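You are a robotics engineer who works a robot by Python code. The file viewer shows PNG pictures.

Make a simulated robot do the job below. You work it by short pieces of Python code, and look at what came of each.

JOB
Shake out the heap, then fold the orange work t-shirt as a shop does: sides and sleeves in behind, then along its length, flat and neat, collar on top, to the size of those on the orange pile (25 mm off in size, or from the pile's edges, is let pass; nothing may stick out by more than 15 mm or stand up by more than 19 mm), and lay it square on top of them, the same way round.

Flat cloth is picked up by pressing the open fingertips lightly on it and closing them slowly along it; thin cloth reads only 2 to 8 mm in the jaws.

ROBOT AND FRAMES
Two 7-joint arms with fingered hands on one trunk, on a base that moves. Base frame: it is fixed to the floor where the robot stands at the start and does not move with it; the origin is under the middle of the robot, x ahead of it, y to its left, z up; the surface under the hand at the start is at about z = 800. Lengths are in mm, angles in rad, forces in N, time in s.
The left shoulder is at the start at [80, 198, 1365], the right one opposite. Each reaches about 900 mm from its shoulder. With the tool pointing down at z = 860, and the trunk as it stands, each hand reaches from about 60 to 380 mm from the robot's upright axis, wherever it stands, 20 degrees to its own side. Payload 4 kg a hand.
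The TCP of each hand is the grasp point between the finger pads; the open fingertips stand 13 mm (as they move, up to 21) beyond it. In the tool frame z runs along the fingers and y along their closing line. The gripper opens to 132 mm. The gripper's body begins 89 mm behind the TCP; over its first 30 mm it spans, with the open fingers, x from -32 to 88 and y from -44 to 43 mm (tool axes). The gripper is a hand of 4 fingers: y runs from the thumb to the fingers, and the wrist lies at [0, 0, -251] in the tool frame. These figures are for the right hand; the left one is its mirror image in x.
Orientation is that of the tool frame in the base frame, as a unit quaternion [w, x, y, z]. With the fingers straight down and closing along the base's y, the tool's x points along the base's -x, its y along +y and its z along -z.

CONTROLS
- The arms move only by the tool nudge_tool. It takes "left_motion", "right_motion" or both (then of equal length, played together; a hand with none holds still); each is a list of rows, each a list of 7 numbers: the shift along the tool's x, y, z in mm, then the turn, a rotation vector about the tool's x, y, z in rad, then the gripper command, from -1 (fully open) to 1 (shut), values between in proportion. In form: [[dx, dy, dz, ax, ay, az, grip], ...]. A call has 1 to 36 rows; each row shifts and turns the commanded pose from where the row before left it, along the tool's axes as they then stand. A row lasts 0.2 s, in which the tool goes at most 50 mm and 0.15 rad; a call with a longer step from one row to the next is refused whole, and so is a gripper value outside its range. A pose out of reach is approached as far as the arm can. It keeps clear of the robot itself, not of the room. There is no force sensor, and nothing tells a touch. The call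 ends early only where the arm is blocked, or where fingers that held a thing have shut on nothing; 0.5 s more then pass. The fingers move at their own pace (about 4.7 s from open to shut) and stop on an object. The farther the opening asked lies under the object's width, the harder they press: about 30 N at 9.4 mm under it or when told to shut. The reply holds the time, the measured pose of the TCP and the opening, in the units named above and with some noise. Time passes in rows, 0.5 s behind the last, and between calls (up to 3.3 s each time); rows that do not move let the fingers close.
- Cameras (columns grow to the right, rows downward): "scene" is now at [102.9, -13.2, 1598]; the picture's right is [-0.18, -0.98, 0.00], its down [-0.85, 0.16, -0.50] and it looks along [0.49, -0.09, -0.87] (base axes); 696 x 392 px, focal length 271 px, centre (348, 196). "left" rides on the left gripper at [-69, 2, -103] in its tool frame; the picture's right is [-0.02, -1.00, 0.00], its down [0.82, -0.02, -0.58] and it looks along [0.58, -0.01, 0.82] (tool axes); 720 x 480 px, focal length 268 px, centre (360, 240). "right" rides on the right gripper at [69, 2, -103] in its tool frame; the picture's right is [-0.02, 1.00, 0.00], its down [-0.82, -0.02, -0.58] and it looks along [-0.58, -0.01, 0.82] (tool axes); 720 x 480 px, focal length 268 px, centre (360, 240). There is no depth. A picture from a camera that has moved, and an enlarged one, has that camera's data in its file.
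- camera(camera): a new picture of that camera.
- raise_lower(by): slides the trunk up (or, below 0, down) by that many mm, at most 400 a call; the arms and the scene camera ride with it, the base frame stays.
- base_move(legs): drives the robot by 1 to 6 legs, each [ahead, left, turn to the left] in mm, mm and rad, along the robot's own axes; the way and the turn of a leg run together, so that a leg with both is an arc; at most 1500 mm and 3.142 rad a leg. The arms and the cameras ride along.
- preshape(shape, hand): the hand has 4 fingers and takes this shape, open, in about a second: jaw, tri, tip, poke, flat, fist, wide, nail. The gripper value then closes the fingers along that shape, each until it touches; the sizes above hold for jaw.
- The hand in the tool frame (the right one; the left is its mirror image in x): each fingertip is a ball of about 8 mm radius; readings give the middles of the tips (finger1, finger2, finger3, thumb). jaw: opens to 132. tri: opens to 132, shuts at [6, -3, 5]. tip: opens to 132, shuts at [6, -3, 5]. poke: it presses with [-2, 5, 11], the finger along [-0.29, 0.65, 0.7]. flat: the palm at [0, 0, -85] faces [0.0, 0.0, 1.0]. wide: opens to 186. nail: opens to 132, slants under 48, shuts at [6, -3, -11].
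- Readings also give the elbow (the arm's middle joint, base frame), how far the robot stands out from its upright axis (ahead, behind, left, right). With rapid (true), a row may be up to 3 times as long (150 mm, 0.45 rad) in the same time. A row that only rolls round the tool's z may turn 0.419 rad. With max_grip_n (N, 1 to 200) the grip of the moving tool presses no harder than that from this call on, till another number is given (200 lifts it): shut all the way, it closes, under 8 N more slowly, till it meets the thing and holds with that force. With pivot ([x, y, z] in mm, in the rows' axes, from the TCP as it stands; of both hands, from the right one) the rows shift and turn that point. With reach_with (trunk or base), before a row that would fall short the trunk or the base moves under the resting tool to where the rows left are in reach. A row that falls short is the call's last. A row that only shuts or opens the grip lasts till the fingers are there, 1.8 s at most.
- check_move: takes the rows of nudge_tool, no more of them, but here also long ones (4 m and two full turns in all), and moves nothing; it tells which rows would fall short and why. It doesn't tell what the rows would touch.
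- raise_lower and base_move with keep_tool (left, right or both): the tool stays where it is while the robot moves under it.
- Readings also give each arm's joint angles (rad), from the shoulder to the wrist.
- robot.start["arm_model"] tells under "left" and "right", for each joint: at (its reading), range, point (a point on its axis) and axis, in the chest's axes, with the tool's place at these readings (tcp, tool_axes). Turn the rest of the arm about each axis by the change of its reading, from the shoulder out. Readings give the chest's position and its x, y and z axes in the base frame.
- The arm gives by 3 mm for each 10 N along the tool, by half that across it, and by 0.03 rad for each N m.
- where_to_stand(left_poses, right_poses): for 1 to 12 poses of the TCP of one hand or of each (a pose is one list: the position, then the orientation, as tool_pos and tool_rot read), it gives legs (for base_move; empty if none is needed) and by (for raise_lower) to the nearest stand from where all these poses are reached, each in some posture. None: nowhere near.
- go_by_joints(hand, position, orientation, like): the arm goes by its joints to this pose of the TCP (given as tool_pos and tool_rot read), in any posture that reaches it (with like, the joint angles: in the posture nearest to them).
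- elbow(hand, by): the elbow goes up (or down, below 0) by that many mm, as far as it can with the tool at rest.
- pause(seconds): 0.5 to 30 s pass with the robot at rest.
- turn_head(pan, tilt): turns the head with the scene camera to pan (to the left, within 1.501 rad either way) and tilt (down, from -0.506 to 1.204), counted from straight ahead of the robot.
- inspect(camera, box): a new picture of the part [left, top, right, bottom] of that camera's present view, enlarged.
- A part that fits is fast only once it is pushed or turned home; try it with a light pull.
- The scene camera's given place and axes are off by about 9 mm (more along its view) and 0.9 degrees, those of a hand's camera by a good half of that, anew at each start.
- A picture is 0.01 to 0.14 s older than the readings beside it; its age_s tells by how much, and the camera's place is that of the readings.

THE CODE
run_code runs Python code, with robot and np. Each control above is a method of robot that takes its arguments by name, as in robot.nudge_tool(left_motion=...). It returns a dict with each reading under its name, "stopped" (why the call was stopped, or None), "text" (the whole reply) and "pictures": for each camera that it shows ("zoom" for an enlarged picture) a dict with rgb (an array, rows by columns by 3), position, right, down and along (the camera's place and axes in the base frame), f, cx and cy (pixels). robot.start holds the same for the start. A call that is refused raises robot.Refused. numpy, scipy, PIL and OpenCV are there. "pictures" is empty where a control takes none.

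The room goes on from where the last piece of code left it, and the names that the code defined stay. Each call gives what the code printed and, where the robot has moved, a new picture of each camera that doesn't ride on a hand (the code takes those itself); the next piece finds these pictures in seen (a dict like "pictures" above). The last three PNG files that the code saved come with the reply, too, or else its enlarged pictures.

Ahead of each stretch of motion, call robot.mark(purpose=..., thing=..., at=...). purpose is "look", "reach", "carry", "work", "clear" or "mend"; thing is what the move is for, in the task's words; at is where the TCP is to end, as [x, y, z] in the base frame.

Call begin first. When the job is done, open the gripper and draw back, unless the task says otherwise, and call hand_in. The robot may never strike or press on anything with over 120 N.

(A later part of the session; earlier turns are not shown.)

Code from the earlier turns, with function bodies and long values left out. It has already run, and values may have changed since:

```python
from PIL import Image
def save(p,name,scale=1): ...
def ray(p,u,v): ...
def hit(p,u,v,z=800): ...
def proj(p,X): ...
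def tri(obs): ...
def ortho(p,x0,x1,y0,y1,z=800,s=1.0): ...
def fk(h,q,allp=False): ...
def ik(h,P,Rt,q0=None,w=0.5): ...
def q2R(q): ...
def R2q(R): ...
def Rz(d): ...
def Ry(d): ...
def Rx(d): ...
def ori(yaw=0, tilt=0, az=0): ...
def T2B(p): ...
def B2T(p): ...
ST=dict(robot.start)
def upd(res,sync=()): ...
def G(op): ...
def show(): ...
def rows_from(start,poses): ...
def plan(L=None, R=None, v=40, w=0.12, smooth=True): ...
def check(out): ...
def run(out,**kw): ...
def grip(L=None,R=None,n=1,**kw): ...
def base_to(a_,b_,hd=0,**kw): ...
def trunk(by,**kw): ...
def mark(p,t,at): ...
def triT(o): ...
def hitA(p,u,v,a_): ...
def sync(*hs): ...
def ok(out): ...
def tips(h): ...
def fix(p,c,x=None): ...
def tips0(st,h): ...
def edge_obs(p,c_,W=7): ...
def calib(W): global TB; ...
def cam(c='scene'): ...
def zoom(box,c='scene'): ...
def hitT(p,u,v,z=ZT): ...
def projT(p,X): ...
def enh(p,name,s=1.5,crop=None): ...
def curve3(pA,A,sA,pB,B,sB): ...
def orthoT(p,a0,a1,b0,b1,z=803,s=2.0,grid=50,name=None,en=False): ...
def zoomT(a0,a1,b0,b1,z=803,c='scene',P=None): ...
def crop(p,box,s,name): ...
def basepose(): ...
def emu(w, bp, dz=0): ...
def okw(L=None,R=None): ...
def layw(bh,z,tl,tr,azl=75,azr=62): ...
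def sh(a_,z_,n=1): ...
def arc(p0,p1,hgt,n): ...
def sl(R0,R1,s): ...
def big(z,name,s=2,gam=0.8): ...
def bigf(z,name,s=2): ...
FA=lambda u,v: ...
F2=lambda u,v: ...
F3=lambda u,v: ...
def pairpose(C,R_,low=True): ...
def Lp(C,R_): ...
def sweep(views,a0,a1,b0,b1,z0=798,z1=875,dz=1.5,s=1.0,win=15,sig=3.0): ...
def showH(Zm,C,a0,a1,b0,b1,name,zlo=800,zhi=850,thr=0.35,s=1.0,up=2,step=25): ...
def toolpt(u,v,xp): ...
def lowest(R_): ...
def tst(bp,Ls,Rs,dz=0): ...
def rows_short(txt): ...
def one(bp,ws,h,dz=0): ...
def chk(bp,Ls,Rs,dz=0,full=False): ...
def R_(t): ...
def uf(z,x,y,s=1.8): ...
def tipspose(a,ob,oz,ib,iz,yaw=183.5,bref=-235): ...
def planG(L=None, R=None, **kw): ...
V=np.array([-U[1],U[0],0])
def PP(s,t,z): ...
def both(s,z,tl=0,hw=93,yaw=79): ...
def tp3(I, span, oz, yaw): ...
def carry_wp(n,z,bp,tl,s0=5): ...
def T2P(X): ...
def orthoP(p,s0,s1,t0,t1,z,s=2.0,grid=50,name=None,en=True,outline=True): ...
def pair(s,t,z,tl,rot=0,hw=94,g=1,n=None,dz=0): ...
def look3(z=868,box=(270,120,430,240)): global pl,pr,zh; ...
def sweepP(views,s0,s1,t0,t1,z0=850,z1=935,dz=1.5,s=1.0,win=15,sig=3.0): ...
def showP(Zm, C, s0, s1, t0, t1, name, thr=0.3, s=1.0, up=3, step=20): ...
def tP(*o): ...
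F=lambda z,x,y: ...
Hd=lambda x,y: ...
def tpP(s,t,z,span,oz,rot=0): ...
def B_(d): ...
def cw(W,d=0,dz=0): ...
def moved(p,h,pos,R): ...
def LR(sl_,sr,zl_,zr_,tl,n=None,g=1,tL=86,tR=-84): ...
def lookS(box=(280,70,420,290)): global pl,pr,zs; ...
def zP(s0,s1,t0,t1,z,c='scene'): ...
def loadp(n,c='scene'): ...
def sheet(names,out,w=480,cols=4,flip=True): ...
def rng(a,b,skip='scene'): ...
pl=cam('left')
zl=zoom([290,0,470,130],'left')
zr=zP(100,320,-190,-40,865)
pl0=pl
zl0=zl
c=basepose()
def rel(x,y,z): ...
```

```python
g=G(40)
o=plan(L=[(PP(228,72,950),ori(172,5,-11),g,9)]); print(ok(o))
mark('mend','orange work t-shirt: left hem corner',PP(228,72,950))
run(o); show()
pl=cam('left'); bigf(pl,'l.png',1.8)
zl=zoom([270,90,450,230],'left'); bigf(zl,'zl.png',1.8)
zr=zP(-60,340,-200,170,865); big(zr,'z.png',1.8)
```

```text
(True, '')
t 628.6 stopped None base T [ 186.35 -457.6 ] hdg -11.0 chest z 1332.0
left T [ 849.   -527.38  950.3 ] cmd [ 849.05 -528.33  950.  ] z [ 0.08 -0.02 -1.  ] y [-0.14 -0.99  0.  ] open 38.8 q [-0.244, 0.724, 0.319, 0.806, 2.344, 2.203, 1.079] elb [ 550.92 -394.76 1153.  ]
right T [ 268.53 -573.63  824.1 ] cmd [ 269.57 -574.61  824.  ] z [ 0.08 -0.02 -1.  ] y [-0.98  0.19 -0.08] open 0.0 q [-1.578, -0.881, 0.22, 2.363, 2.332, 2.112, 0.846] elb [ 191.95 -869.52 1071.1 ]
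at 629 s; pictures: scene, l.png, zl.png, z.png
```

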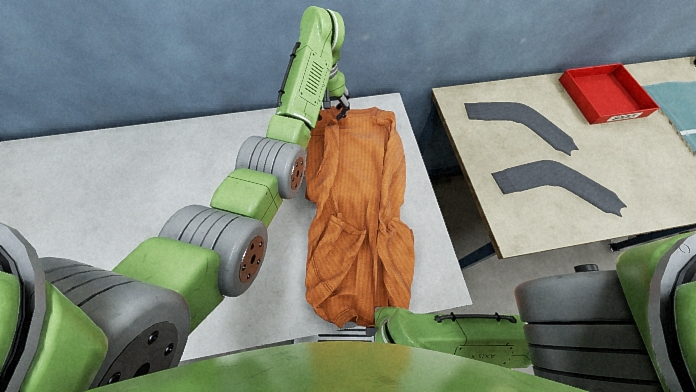

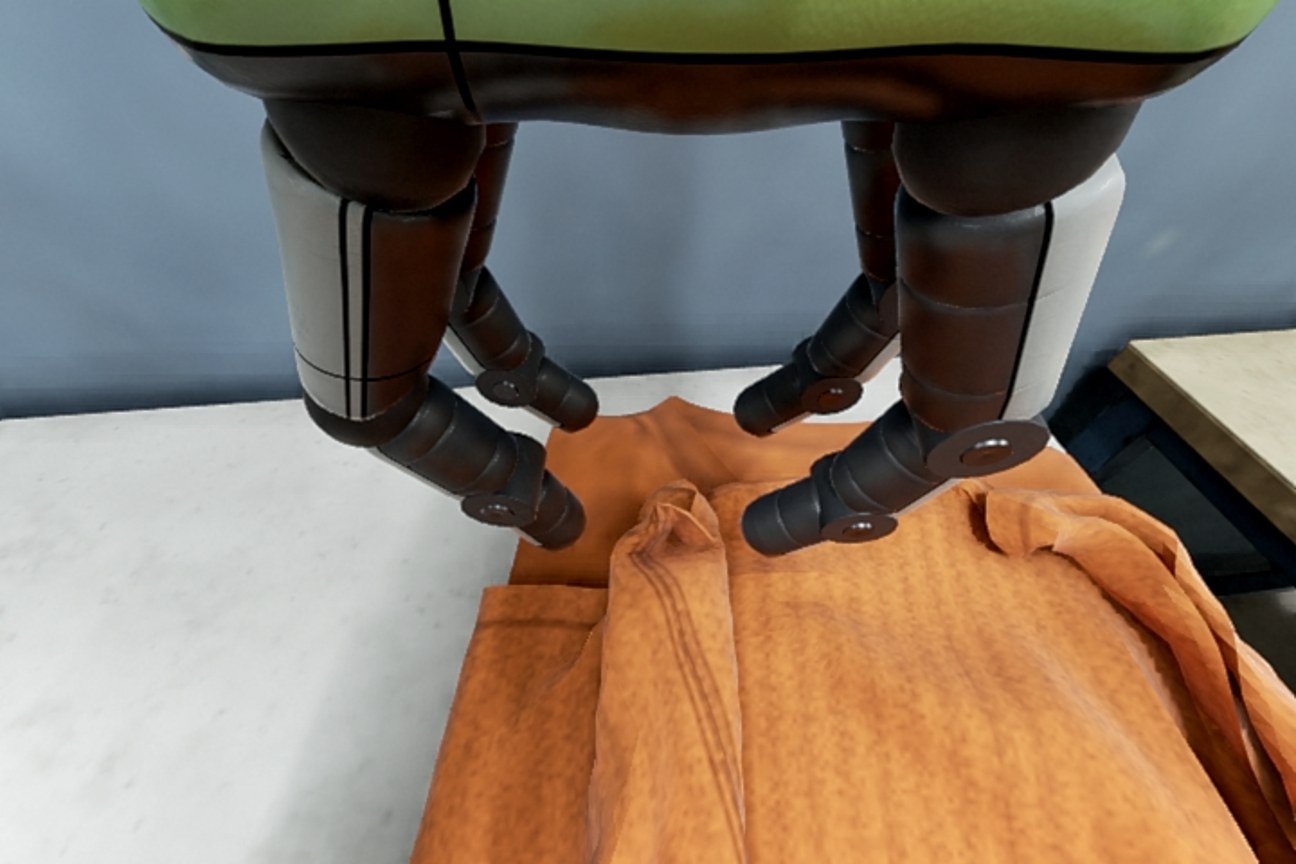

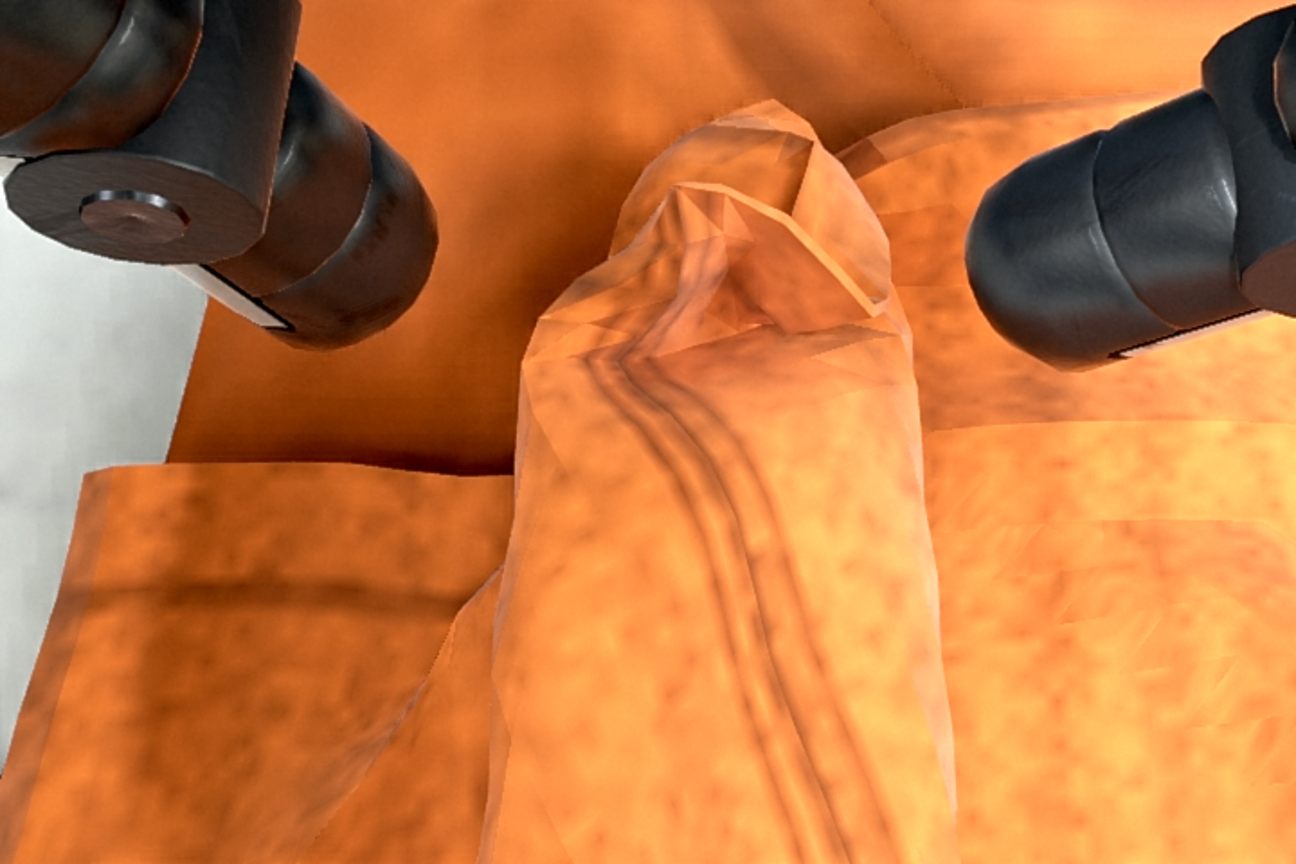

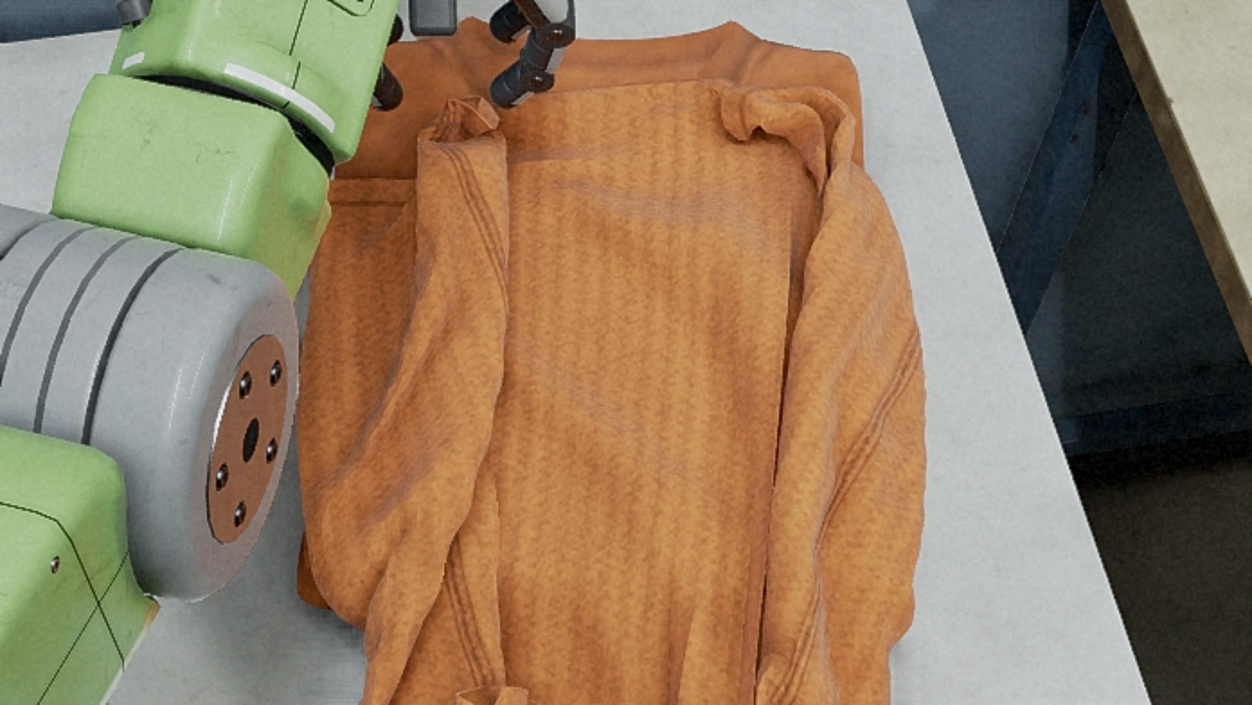

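```python
print(tP(uf(zl0,333,338),uf(zl,680,186)))
print(tP(uf(zl0,548,207),uf(zl,880,312)))
print(tP(uf(zl0,450,492),uf(zl,606,358)))
print(tP(uf(zl0,386,602),uf(zl,523,360)))
Zm,C=sweepP([pl0,pl,zr],140,280,0,150,850,920,1.0)
showP(Zm,C,140,280,0,150,'o.png',up=6,step=10)
```

```text
(array([237.,  77., 908.]), array([0.2, 0.2]))
(array([232.,  55., 893.]), array([0.1, 0.1]))
(array([239.,  85., 861.]), array([0.6, 0.6]))
(array([225.,  92., 889.]), array([0.1, 0.1]))
at 629 s; pictures: o.png
```

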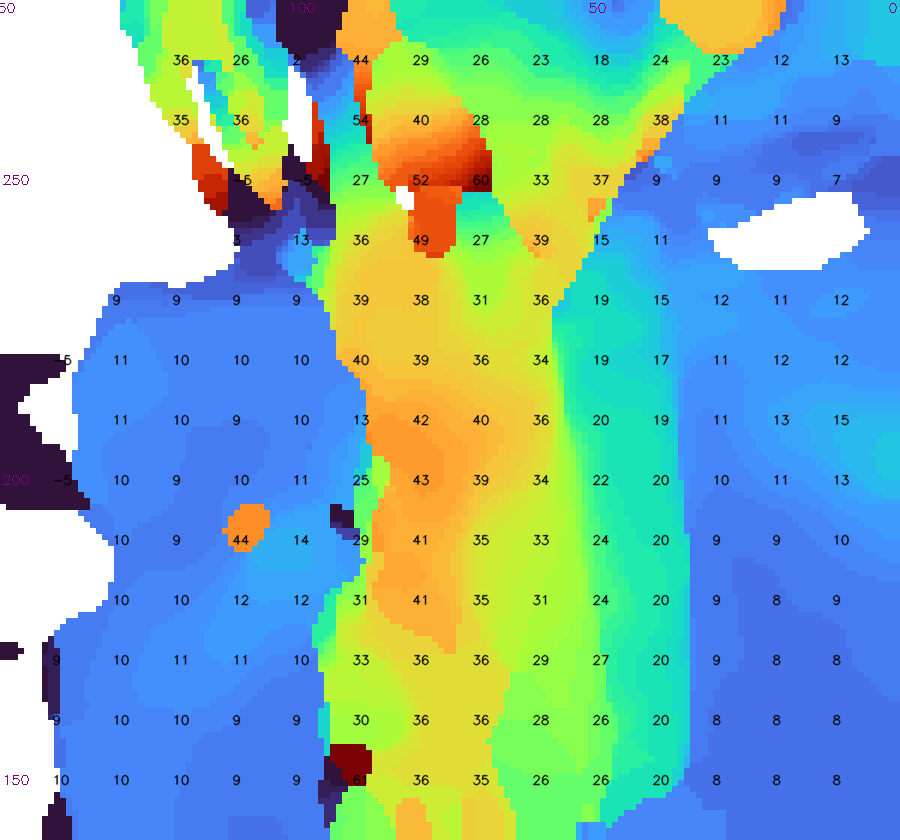

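```python
R0=ori(178,2,-11); w=PP(216,74,892)
o=plan(L=[(w+[0,0,28],R0,G(46),3),(w,R0,G(46),3),(w+[0,0,-1],None,1,9),(w+[0,0,60]+10*V,None,1,3)],smooth=False); print(ok(o))
mark('mend','orange work t-shirt: pinch the left hem corner at its seam',w)
run(o); show()
pl=cam('left'); bigf(pl,'l.png',1.8)
zr=zP(-60,340,-200,170,885); big(zr,'z.png',1.8)
```

```text
(True, '')
t 635.2 stopped None base T [ 186.35 -457.6 ] hdg -11.0 chest z 1332.0
left T [ 839.41 -513.05  952.6 ] cmd [ 839.56 -514.26  952.  ] z [ 0.04 -0.01 -1.  ] y [-0.04 -1.    0.01] open 0.0 q [-0.223, 0.702, 0.349, 0.812, 2.292, 2.302, 1.101] elb [ 551.15 -389.38 1152.  ]
right T [ 268.69 -573.47  824.1 ] cmd [ 269.57 -574.61  824.  ] z [ 0.08 -0.02 -1.  ] y [-0.98  0.19 -0.08] open 0.0 q [-1.576, -0.881, 0.22, 2.363, 2.334, 2.112, 0.846] elb [ 191.95 -869.52 1071.1 ]
at 636 s; pictures: scene, l.png, z.png
```

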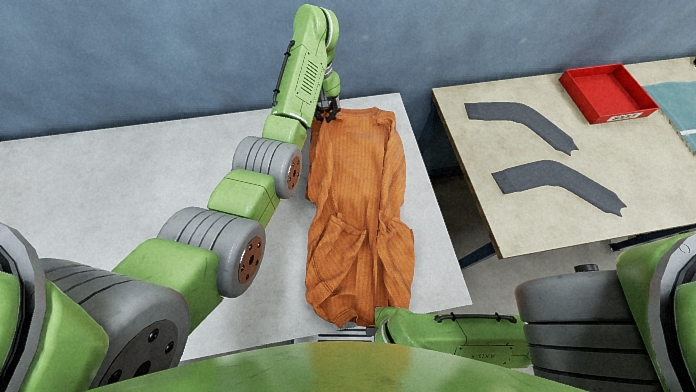

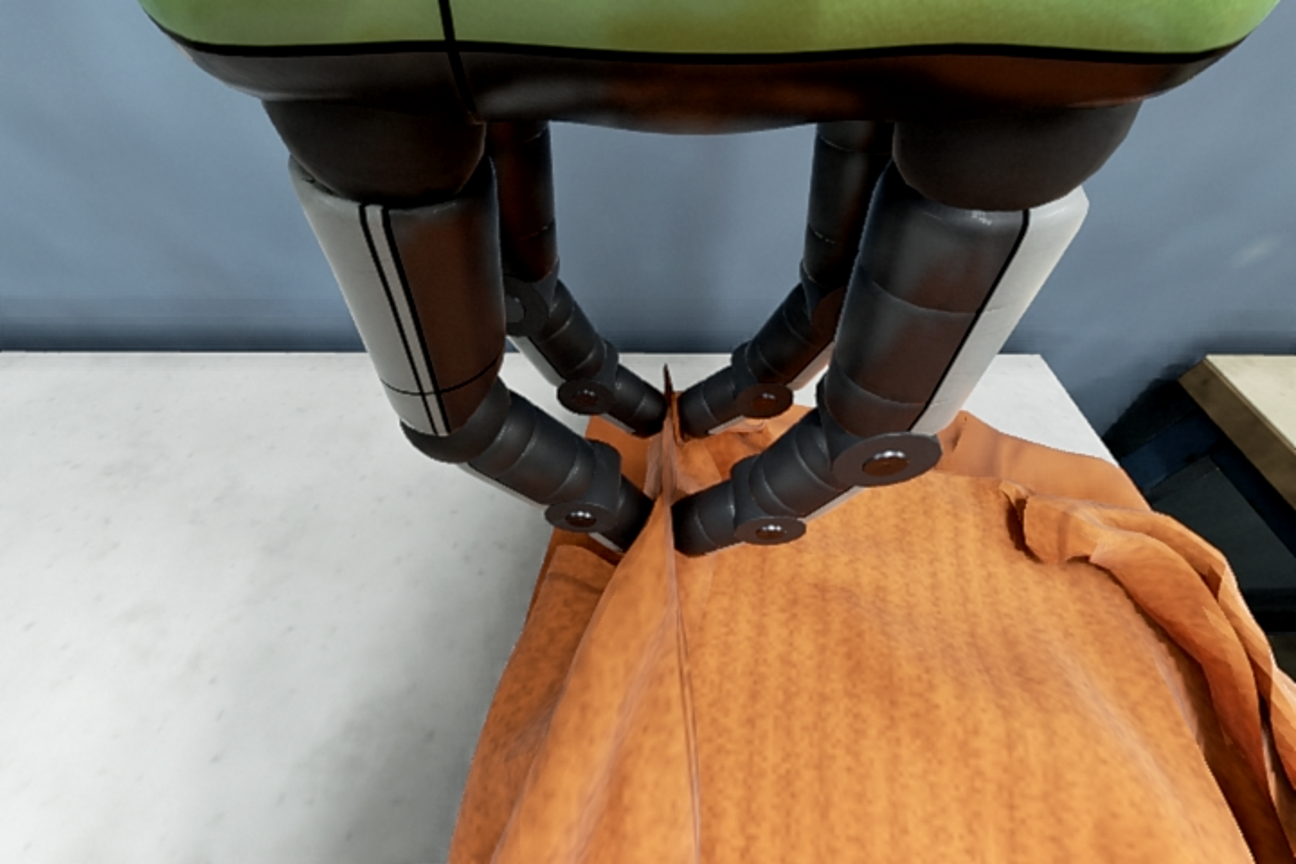

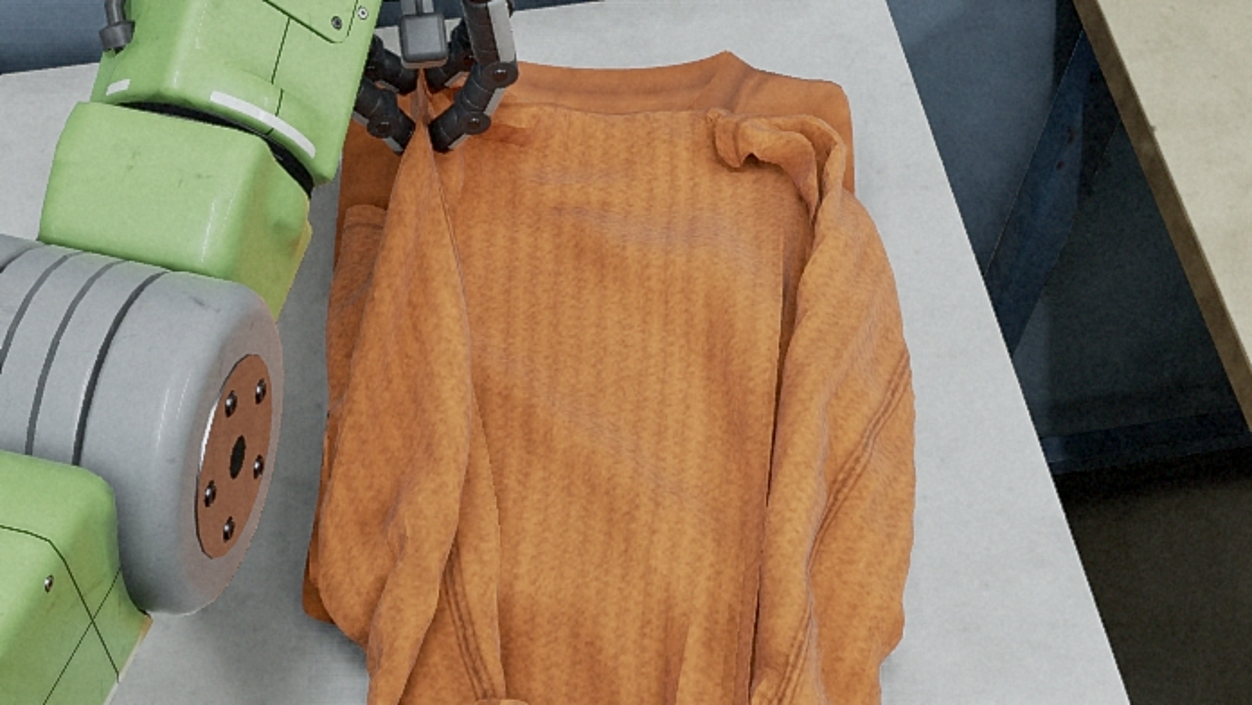

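```python
g=G(50)
o=plan(L=[(None,None,1,7),(PP(205,130,990),ori(178,8,-40),1,3),(PP(175,270,1030),ori(178,15,-70),1,5),(PP(150,390,1040),ori(178,20,-80),1,5)],
       R=[(None,None,g,7),(PP(-336,-86,900),None,g,3),(PP(-260,-150,990),ori(60,8,-11),g,5),(PP(-150,-200,1030),ori(30,10,-11),g,5)])
print(ok(o))
```

```text
(False, 'right hand would fall short: row 13, 14, 15 (row 13: joint 2, 4 at its end (1 is at the shoulder); short by 26.0 mm and 0.07 rad; the last pose is in ')
at 636 s; pictures: scene
```

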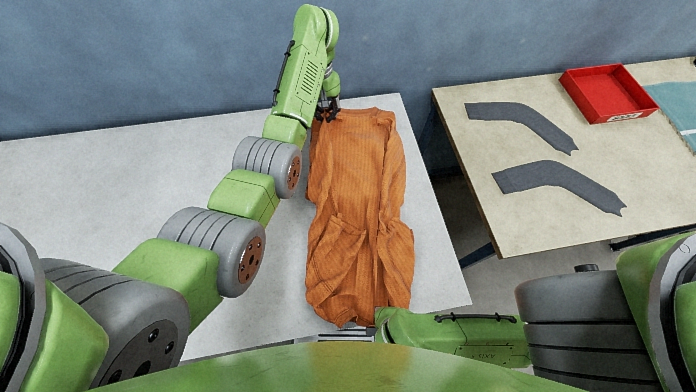

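```python
o=plan(L=[(None,None,1,7),(PP(205,130,990),ori(178,8,-40),1,3),(PP(175,270,1030),ori(178,15,-70),1,5),(PP(150,390,1040),ori(178,20,-80),1,5)],
       R=[(None,None,g,7),(PP(-332,-86,880),None,g,3),(PP(-215,-130,935),ori(60,12,-11),g,5),(PP(-70,-160,1010),ori(30,15,-11),g,5)])
k=ok(o); print(k)
if k[0]:
    mark('mend','orange work t-shirt: draw the hem straight by its left corner',PP(150,390,1040))
    run(o); show()
    pr=cam('right'); bigf(pr,'r.png',1.8)
    zr=zP(-400,340,-200,420,885); big(zr,'z.png',2)
```

```text
(True, '')
t 642.5 stopped None base T [ 186.35 -457.6 ] hdg -11.0 chest z 1332.0
left T [ 833.   -200.52 1040.2 ] cmd [ 833.16 -201.29 1040.  ] z [ 0.06 -0.34 -0.94] y [-0.04 -0.94  0.34] open 0.0 q [0.496, 0.475, 0.859, 0.684, 2.334, 2.754, 0.204] elb [ 538.4 -205.2 1179. ]
right T [ 512.25 -698.11 1010.1 ] cmd [ 512.26 -699.2  1010.  ] z [ 0.25 -0.05 -0.97] y [-0.48  0.86 -0.17] open 50.0 q [-0.108, -0.86, 1.223, 1.932, 1.906, 2.761, -0.253] elb [ 194.71 -666.11 1078.  ]
at 643 s; pictures: scene, r.png, z.png
```

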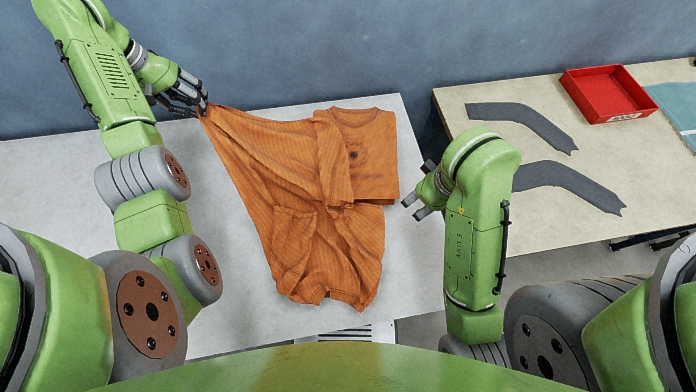

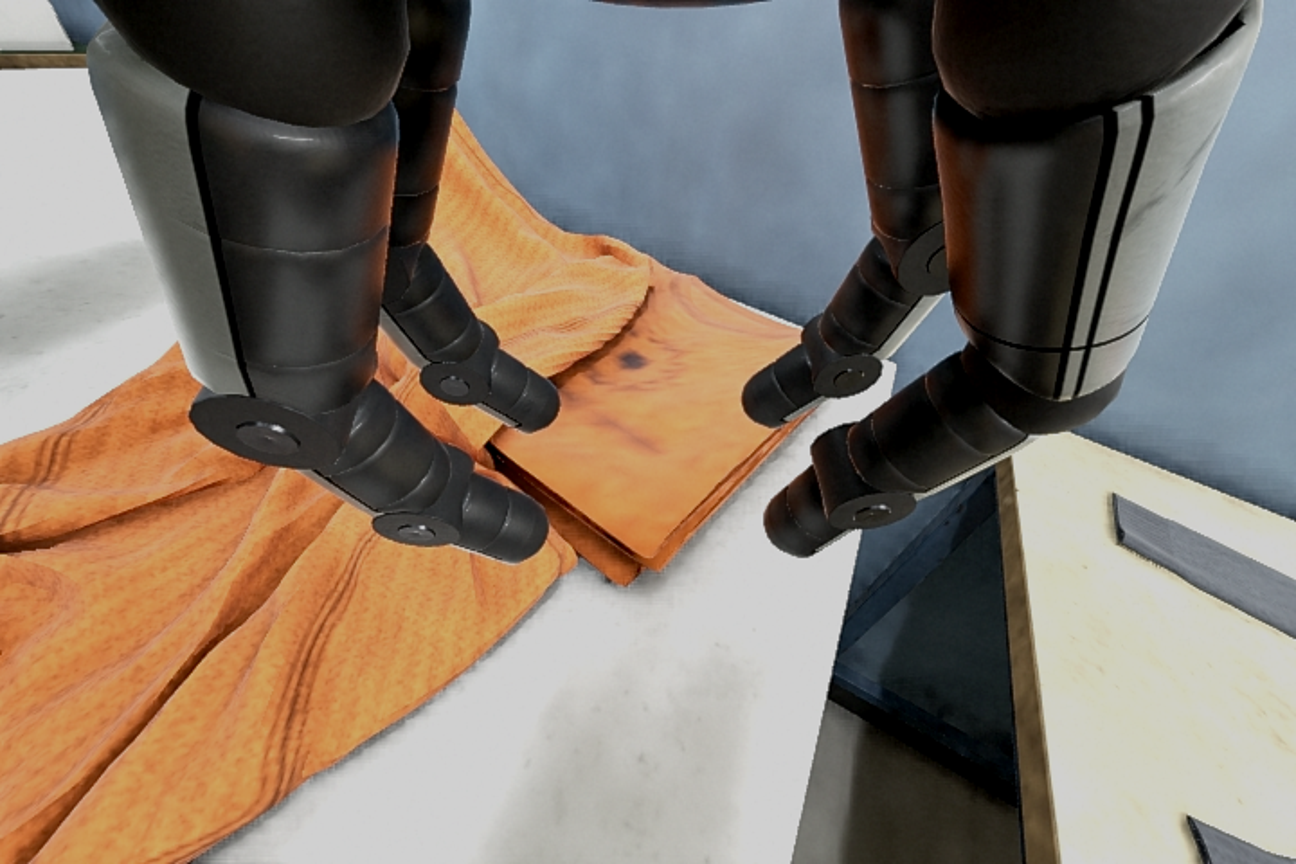

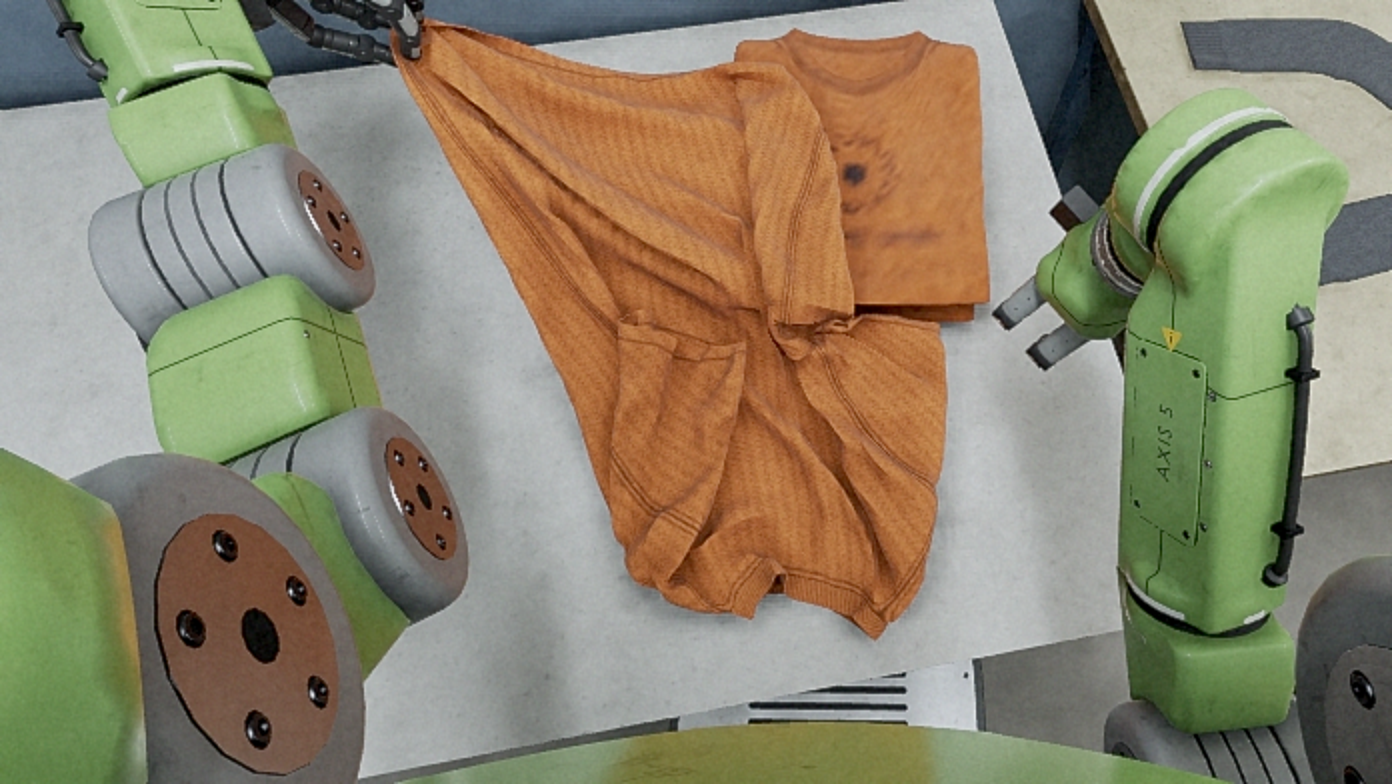

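```python
zr=zP(120,330,0,220,875); big(zr,'z.png',1.8)
zz=zoom([340,290,460,370],'right'); bigf(zz,'r.png',1.6)
pl=cam('left'); bigf(pl,'l.png',1.8)
```

```text
at 643 s; pictures: z.png, r.png, l.png
```

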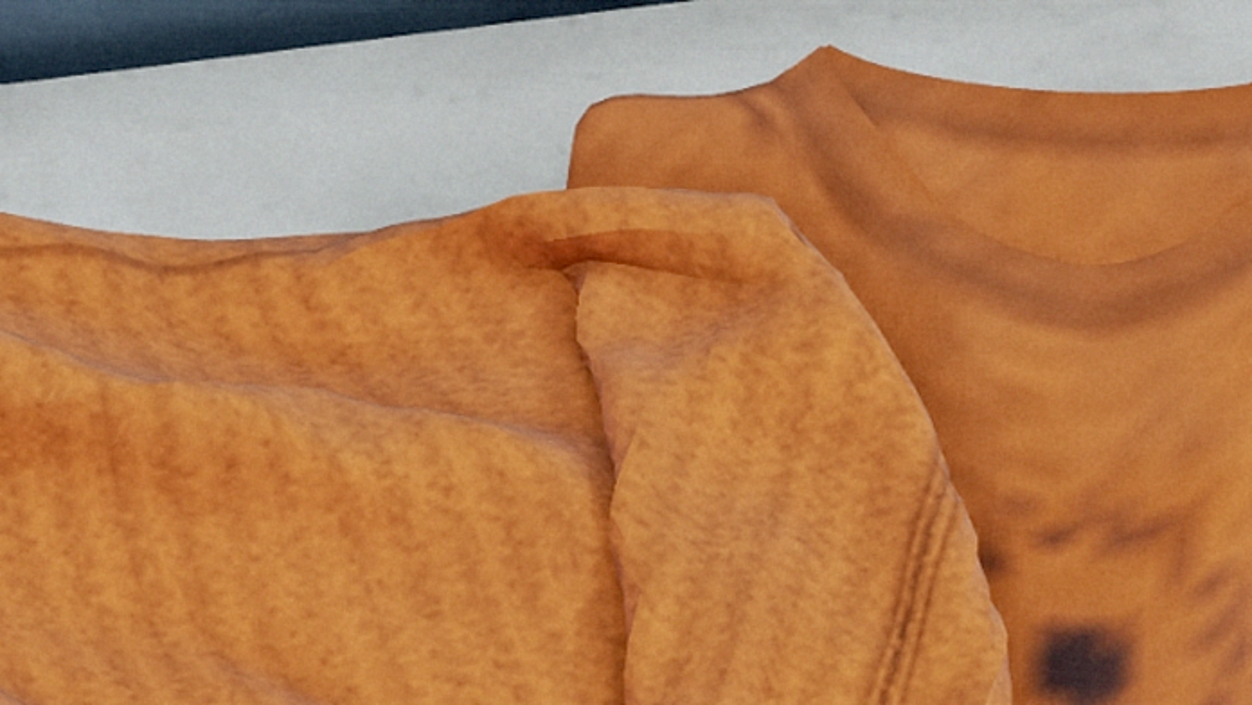

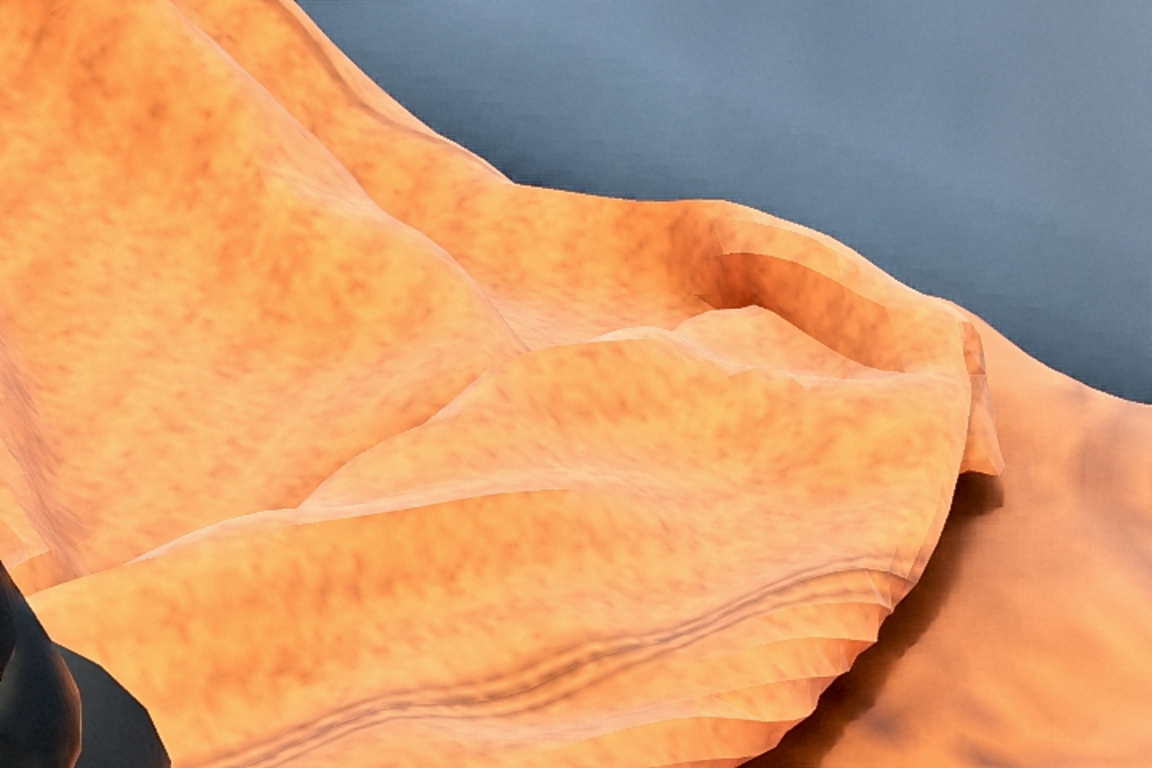

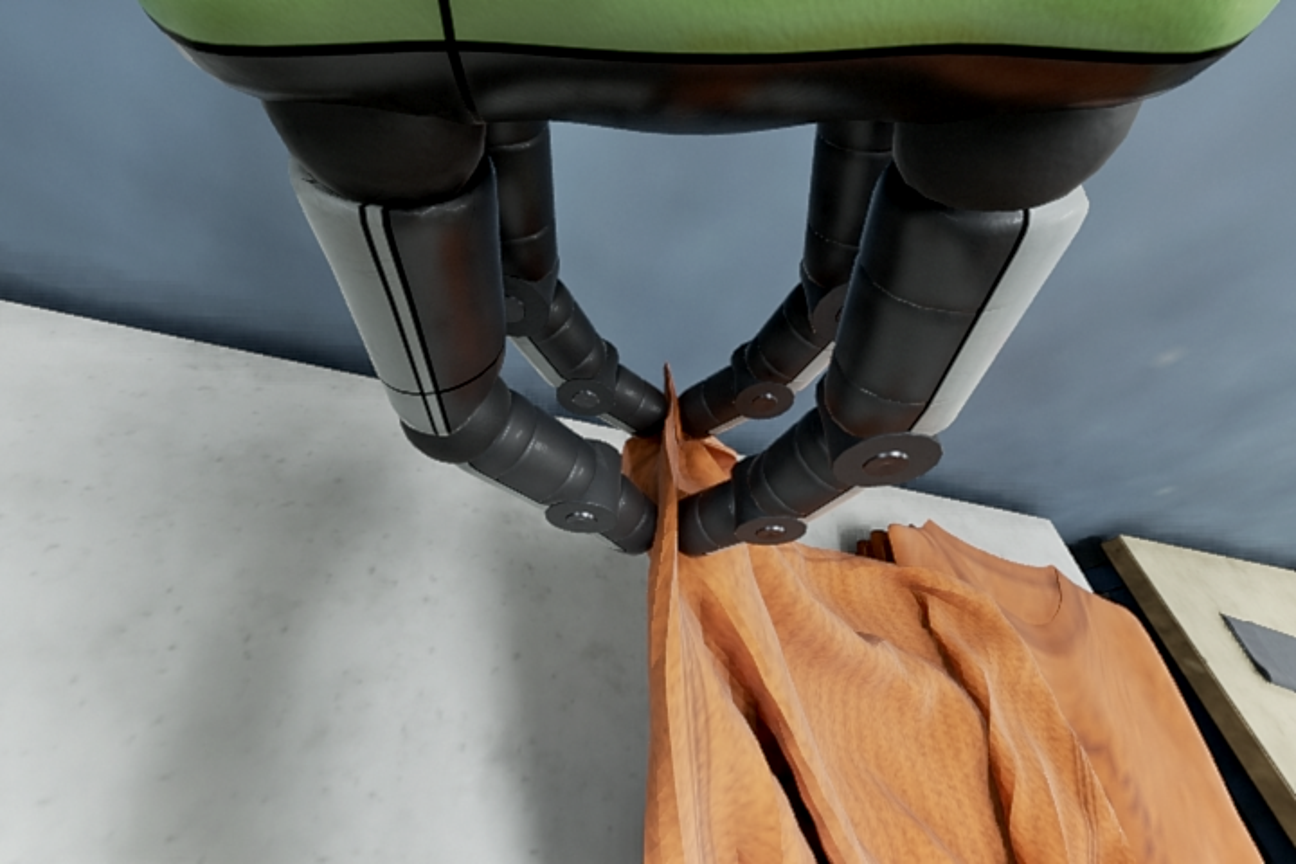

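```python
def oh(side,tilt,inw,az=0):
    # hand closing across (thumb outside, camera toward the robot), pitched forward by tilt, then swung inward by inw
    return Rz(az+(-inw if side=='L' else inw))@ori(180 if side=='L' else 0,tilt,0)
c=basepose()
# reach for a vertical hem pinch / tilted hem lay, base at a=245
for dz in (0,-60,-120,-180):
    out=[]
    for a in (900,920,940,960):
        out.append((a,chk((245,0,0),[(np.array([a,100,814.]),ori(90))],[(np.array([a,-100,814.]),ori(90))],dz)[:28]))
    print(dz,out)
for dz in (0,-60,-120):
    print(dz,[(a,tl,chk((245,0,0),[(np.array([a,240,830.]),oh('L',tl,0))],[(np.array([a,-240,830.]),oh('R',tl,0))],dz)[:10]) for a in(930,960,990) for tl in (10,20,30)])
o=plan(L=[(np.array([800,-240,1200.]),oh('L',45,20),1,6),(np.array([770,-260,1420.]),oh('L',75,25),1,6)]); print(ok(o))
```

```text
0 [(900, 'ok'), (920, 'L[1|the arm is stretched|18,'), (940, 'L[1|the arm is stretched|52,'), (960, 'L[1|the arm is stretched|85,')]
-60 [(900, 'ok'), (920, 'ok'), (940, 'L[1|the arm is stretched|10,'), (960, 'L[1|the arm is stretched|48,')]
-120 [(900, 'ok'), (920, 'ok'), (940, 'ok'), (960, 'L[1|the arm is stretched|18,')]
-180 [(900, 'ok'), (920, 'ok'), (940, 'ok'), (960, 'ok')]
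0 [(930, 10, 'ok'), (930, 20, 'ok'), (930, 30, 'ok'), (960, 10, 'ok'), (960, 20, 'ok'), (960, 30, 'ok'), (990, 10, 'L[1|the ar'), (990, 20, 'ok'), (990, 30, 'ok')]
-60 [(930, 10, 'ok'), (930, 20, 'ok'), (930, 30, 'ok'), (960, 10, 'ok'), (960, 20, 'ok'), (960, 30, 'ok'), (990, 10, 'L[1|the ar'), (990, 20, 'ok'), (990, 30, 'ok')]
-120 [(930, 10, 'ok'), (930, 20, 'ok'), (930, 30, 'ok'), (960, 10, 'ok'), (960, 20, 'ok'), (960, 30, 'ok'), (990, 10, 'ok'), (990, 20, 'ok'), (990, 30, 'ok')]
(False, 'left hand would fall short: row 11, 12 (row 11: joint 5 at its end (1 is at the shoulder); short by 6.0 mm and 0.017 rad; another posture of the arm r')
at 643 s; pictures: scene
```

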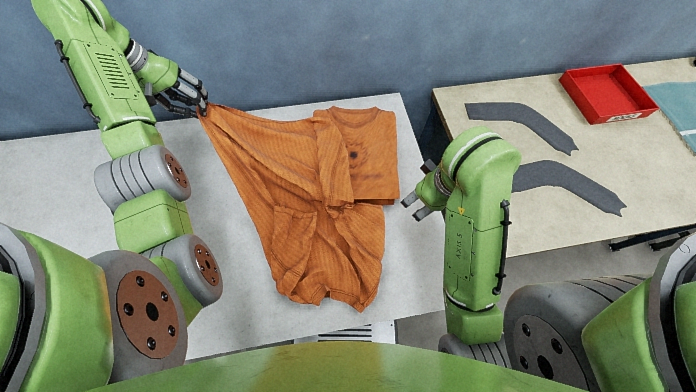

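```python
for tl in (45,55,65,75):
    for inw in (20,40,60):
        o=plan(L=[(np.array([800,-230,1200.]),oh('L',tl*.6,inw),1,6),(np.array([770,-250,1400.]),oh('L',tl,inw),1,6)]); k=ok(o); print(tl,inw,k[0],k[1][27:110])
```

```text
45 20 False  row 8, 9, 10, 11, 12 (row 8: joint 3, 6 at its end (1 is at the shoulder); short b
45 40 False  row 8, 9, 10, 11 (row 8: joint 3, 6 at its end (1 is at the shoulder); short by 24
45 60 False  row 7, 8, 9, 10, 11, 12 (row 7: joint 3, 6 at its end (1 is at the shoulder); shor
55 20 True 
55 40 True 
55 60 False  row 11, 12 (row 11: joint 3, 5, 6 at its end (1 is at the shoulder); short by 23.0
65 20 True 
65 40 False  row 10, 11, 12 (row 10: joint 5, 6 at its end (1 is at the shoulder); short by 11.
65 60 False  row 9, 10, 11, 12 (row 9: joint 5, 6 at its end (1 is at the shoulder); short by 1
75 20 False  row 12 (row 12: joint 4, 5 at its end (1 is at the shoulder); short by 8.0 mm and 
75 40 False  row 9, 10, 11, 12 (row 9: joint 5, 6 at its end (1 is at the shoulder); short by 3
75 60 False  row 8, 9, 10, 11, 12 (row 8: joint 5, 6 at its end (1 is at the shoulder); short b
at 643 s; pictures: scene
```

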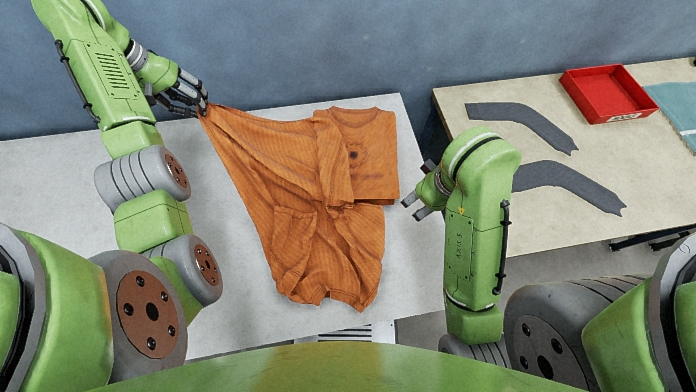

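```python
o=plan(L=[(np.array([810,-210,1200.]),oh('L',36,20),1,6),(np.array([790,-220,1400.]),oh('L',60,22),1,6)]); k=ok(o); print(k)
if k[0]:
    mark('mend','orange work t-shirt: lift it by the left hem corner so the right one unrolls',[790,-220,1400])
    run(o); show()
    zr=zoom([150,0,450,340]); big(zr,'z.png',2)
    pr=cam('right'); bigf(pr,'r.png',1.8)
```

```text
(True, '')
t 645.7 stopped None base T [ 186.35 -457.6 ] hdg -11.0 chest z 1332.0
left T [ 789.36 -218.71 1401.4 ] cmd [ 790. -220. 1400.] z [ 0.8  -0.33 -0.5 ] y [-0.38 -0.93  0.01] open 0.0 q [0.653, 0.501, 1.122, 1.398, 2.796, 2.705, 0.321] elb [ 521.71 -169.73 1230.  ]
right T [ 511.99 -697.99 1010.2 ] cmd [ 512.26 -699.2  1010.  ] z [ 0.25 -0.05 -0.97] y [-0.48  0.86 -0.17] open 50.0 q [-0.106, -0.859, 1.223, 1.93, 1.906, 2.761, -0.253] elb [ 194.71 -666.11 1078.  ]
at 647 s; pictures: scene, z.png, r.png
```

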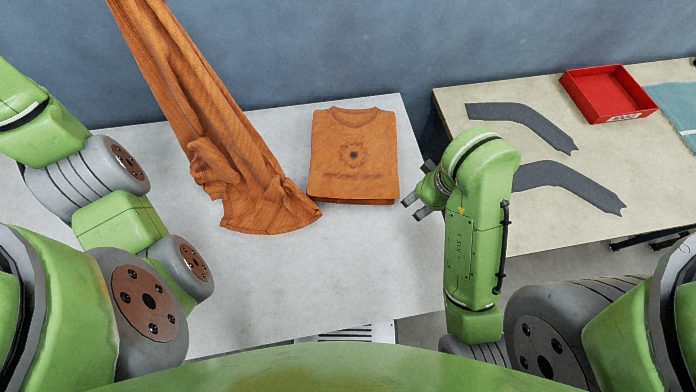

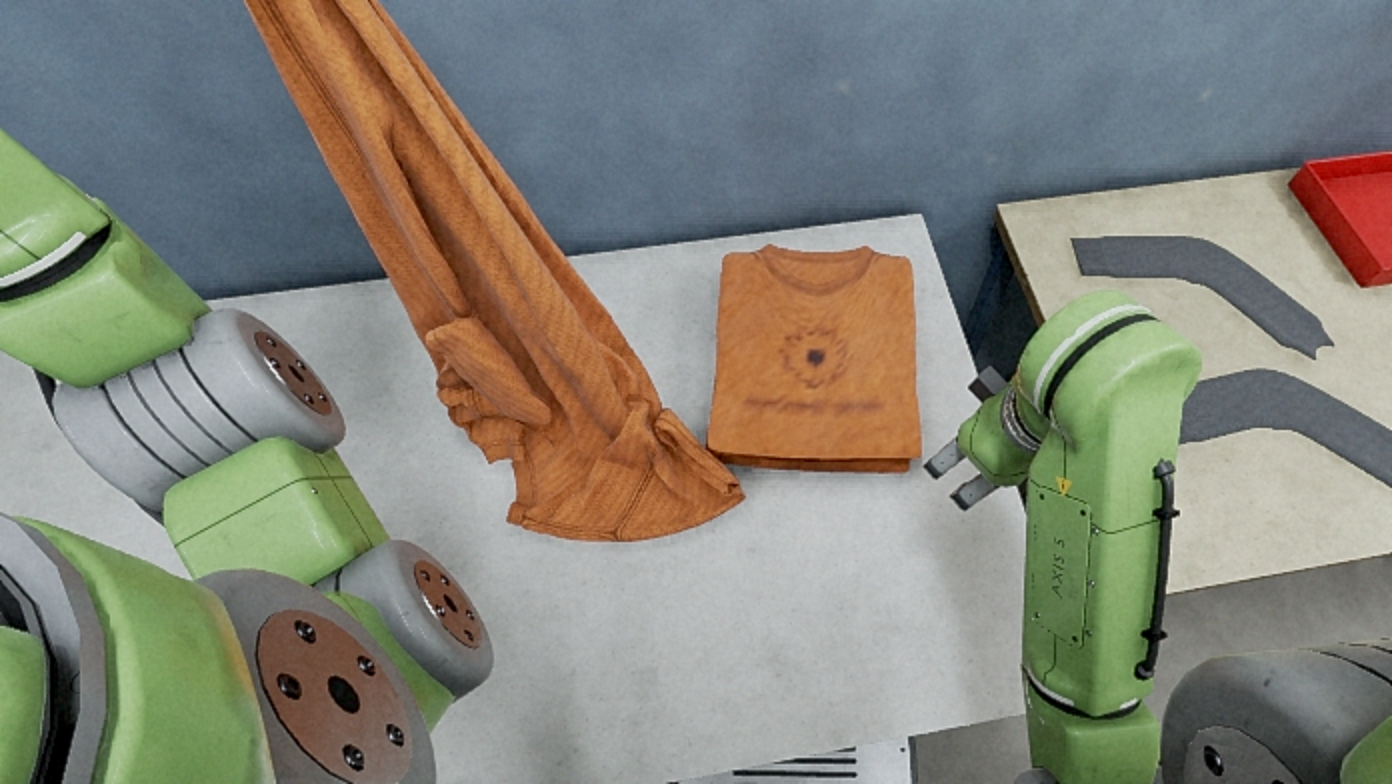

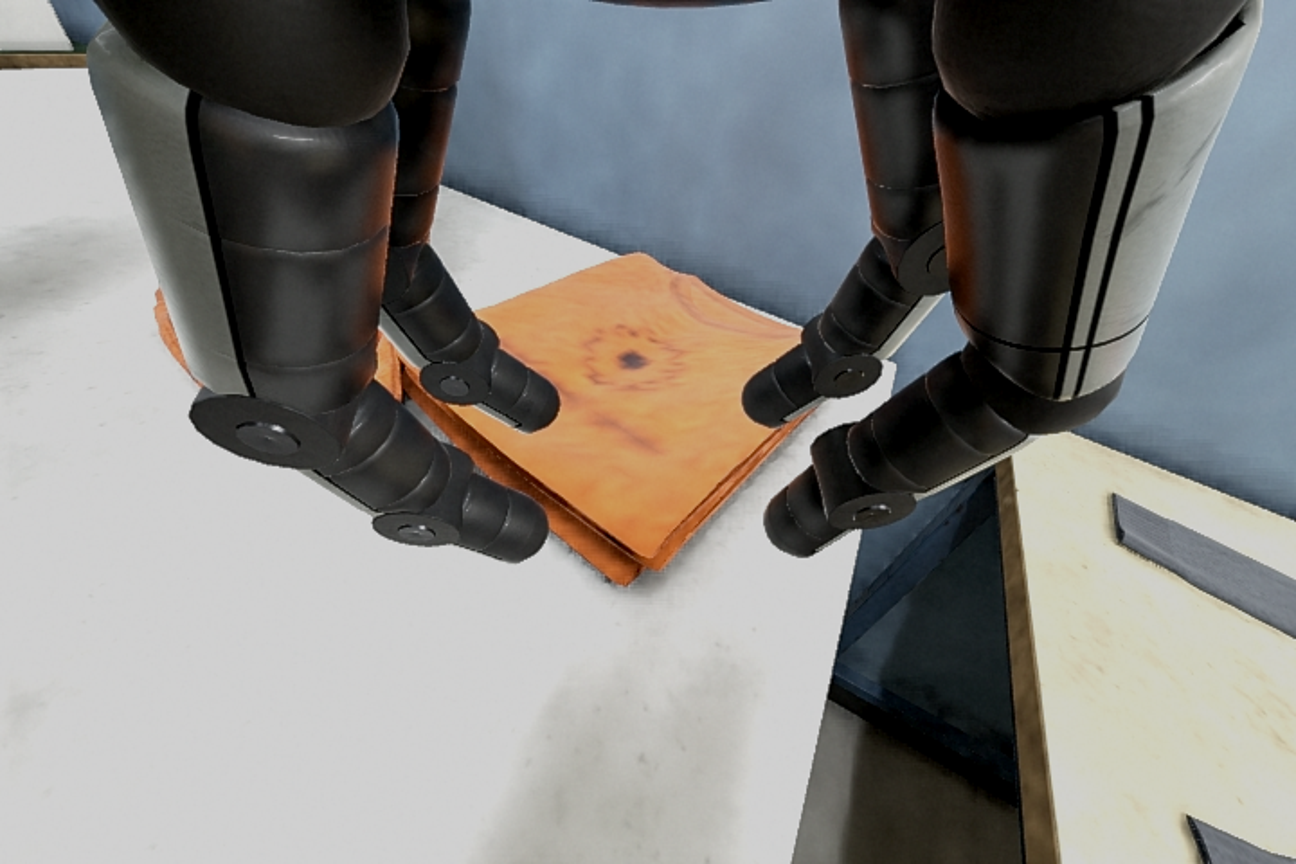

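```python
pl=cam('left'); bigf(pl,'l.png',1.8)
zr=zoom([190,90,340,240]); big(zr,'z.png',2)
print(ST['left_tool_pos'],pl['position'],pl['along'])
```

```text
[672.3, -467.9, 1401.4] [ 576.12 -377.28 1395.12] [ 0.76 -0.64  0.08]
at 648 s; pictures: l.png, z.png
```

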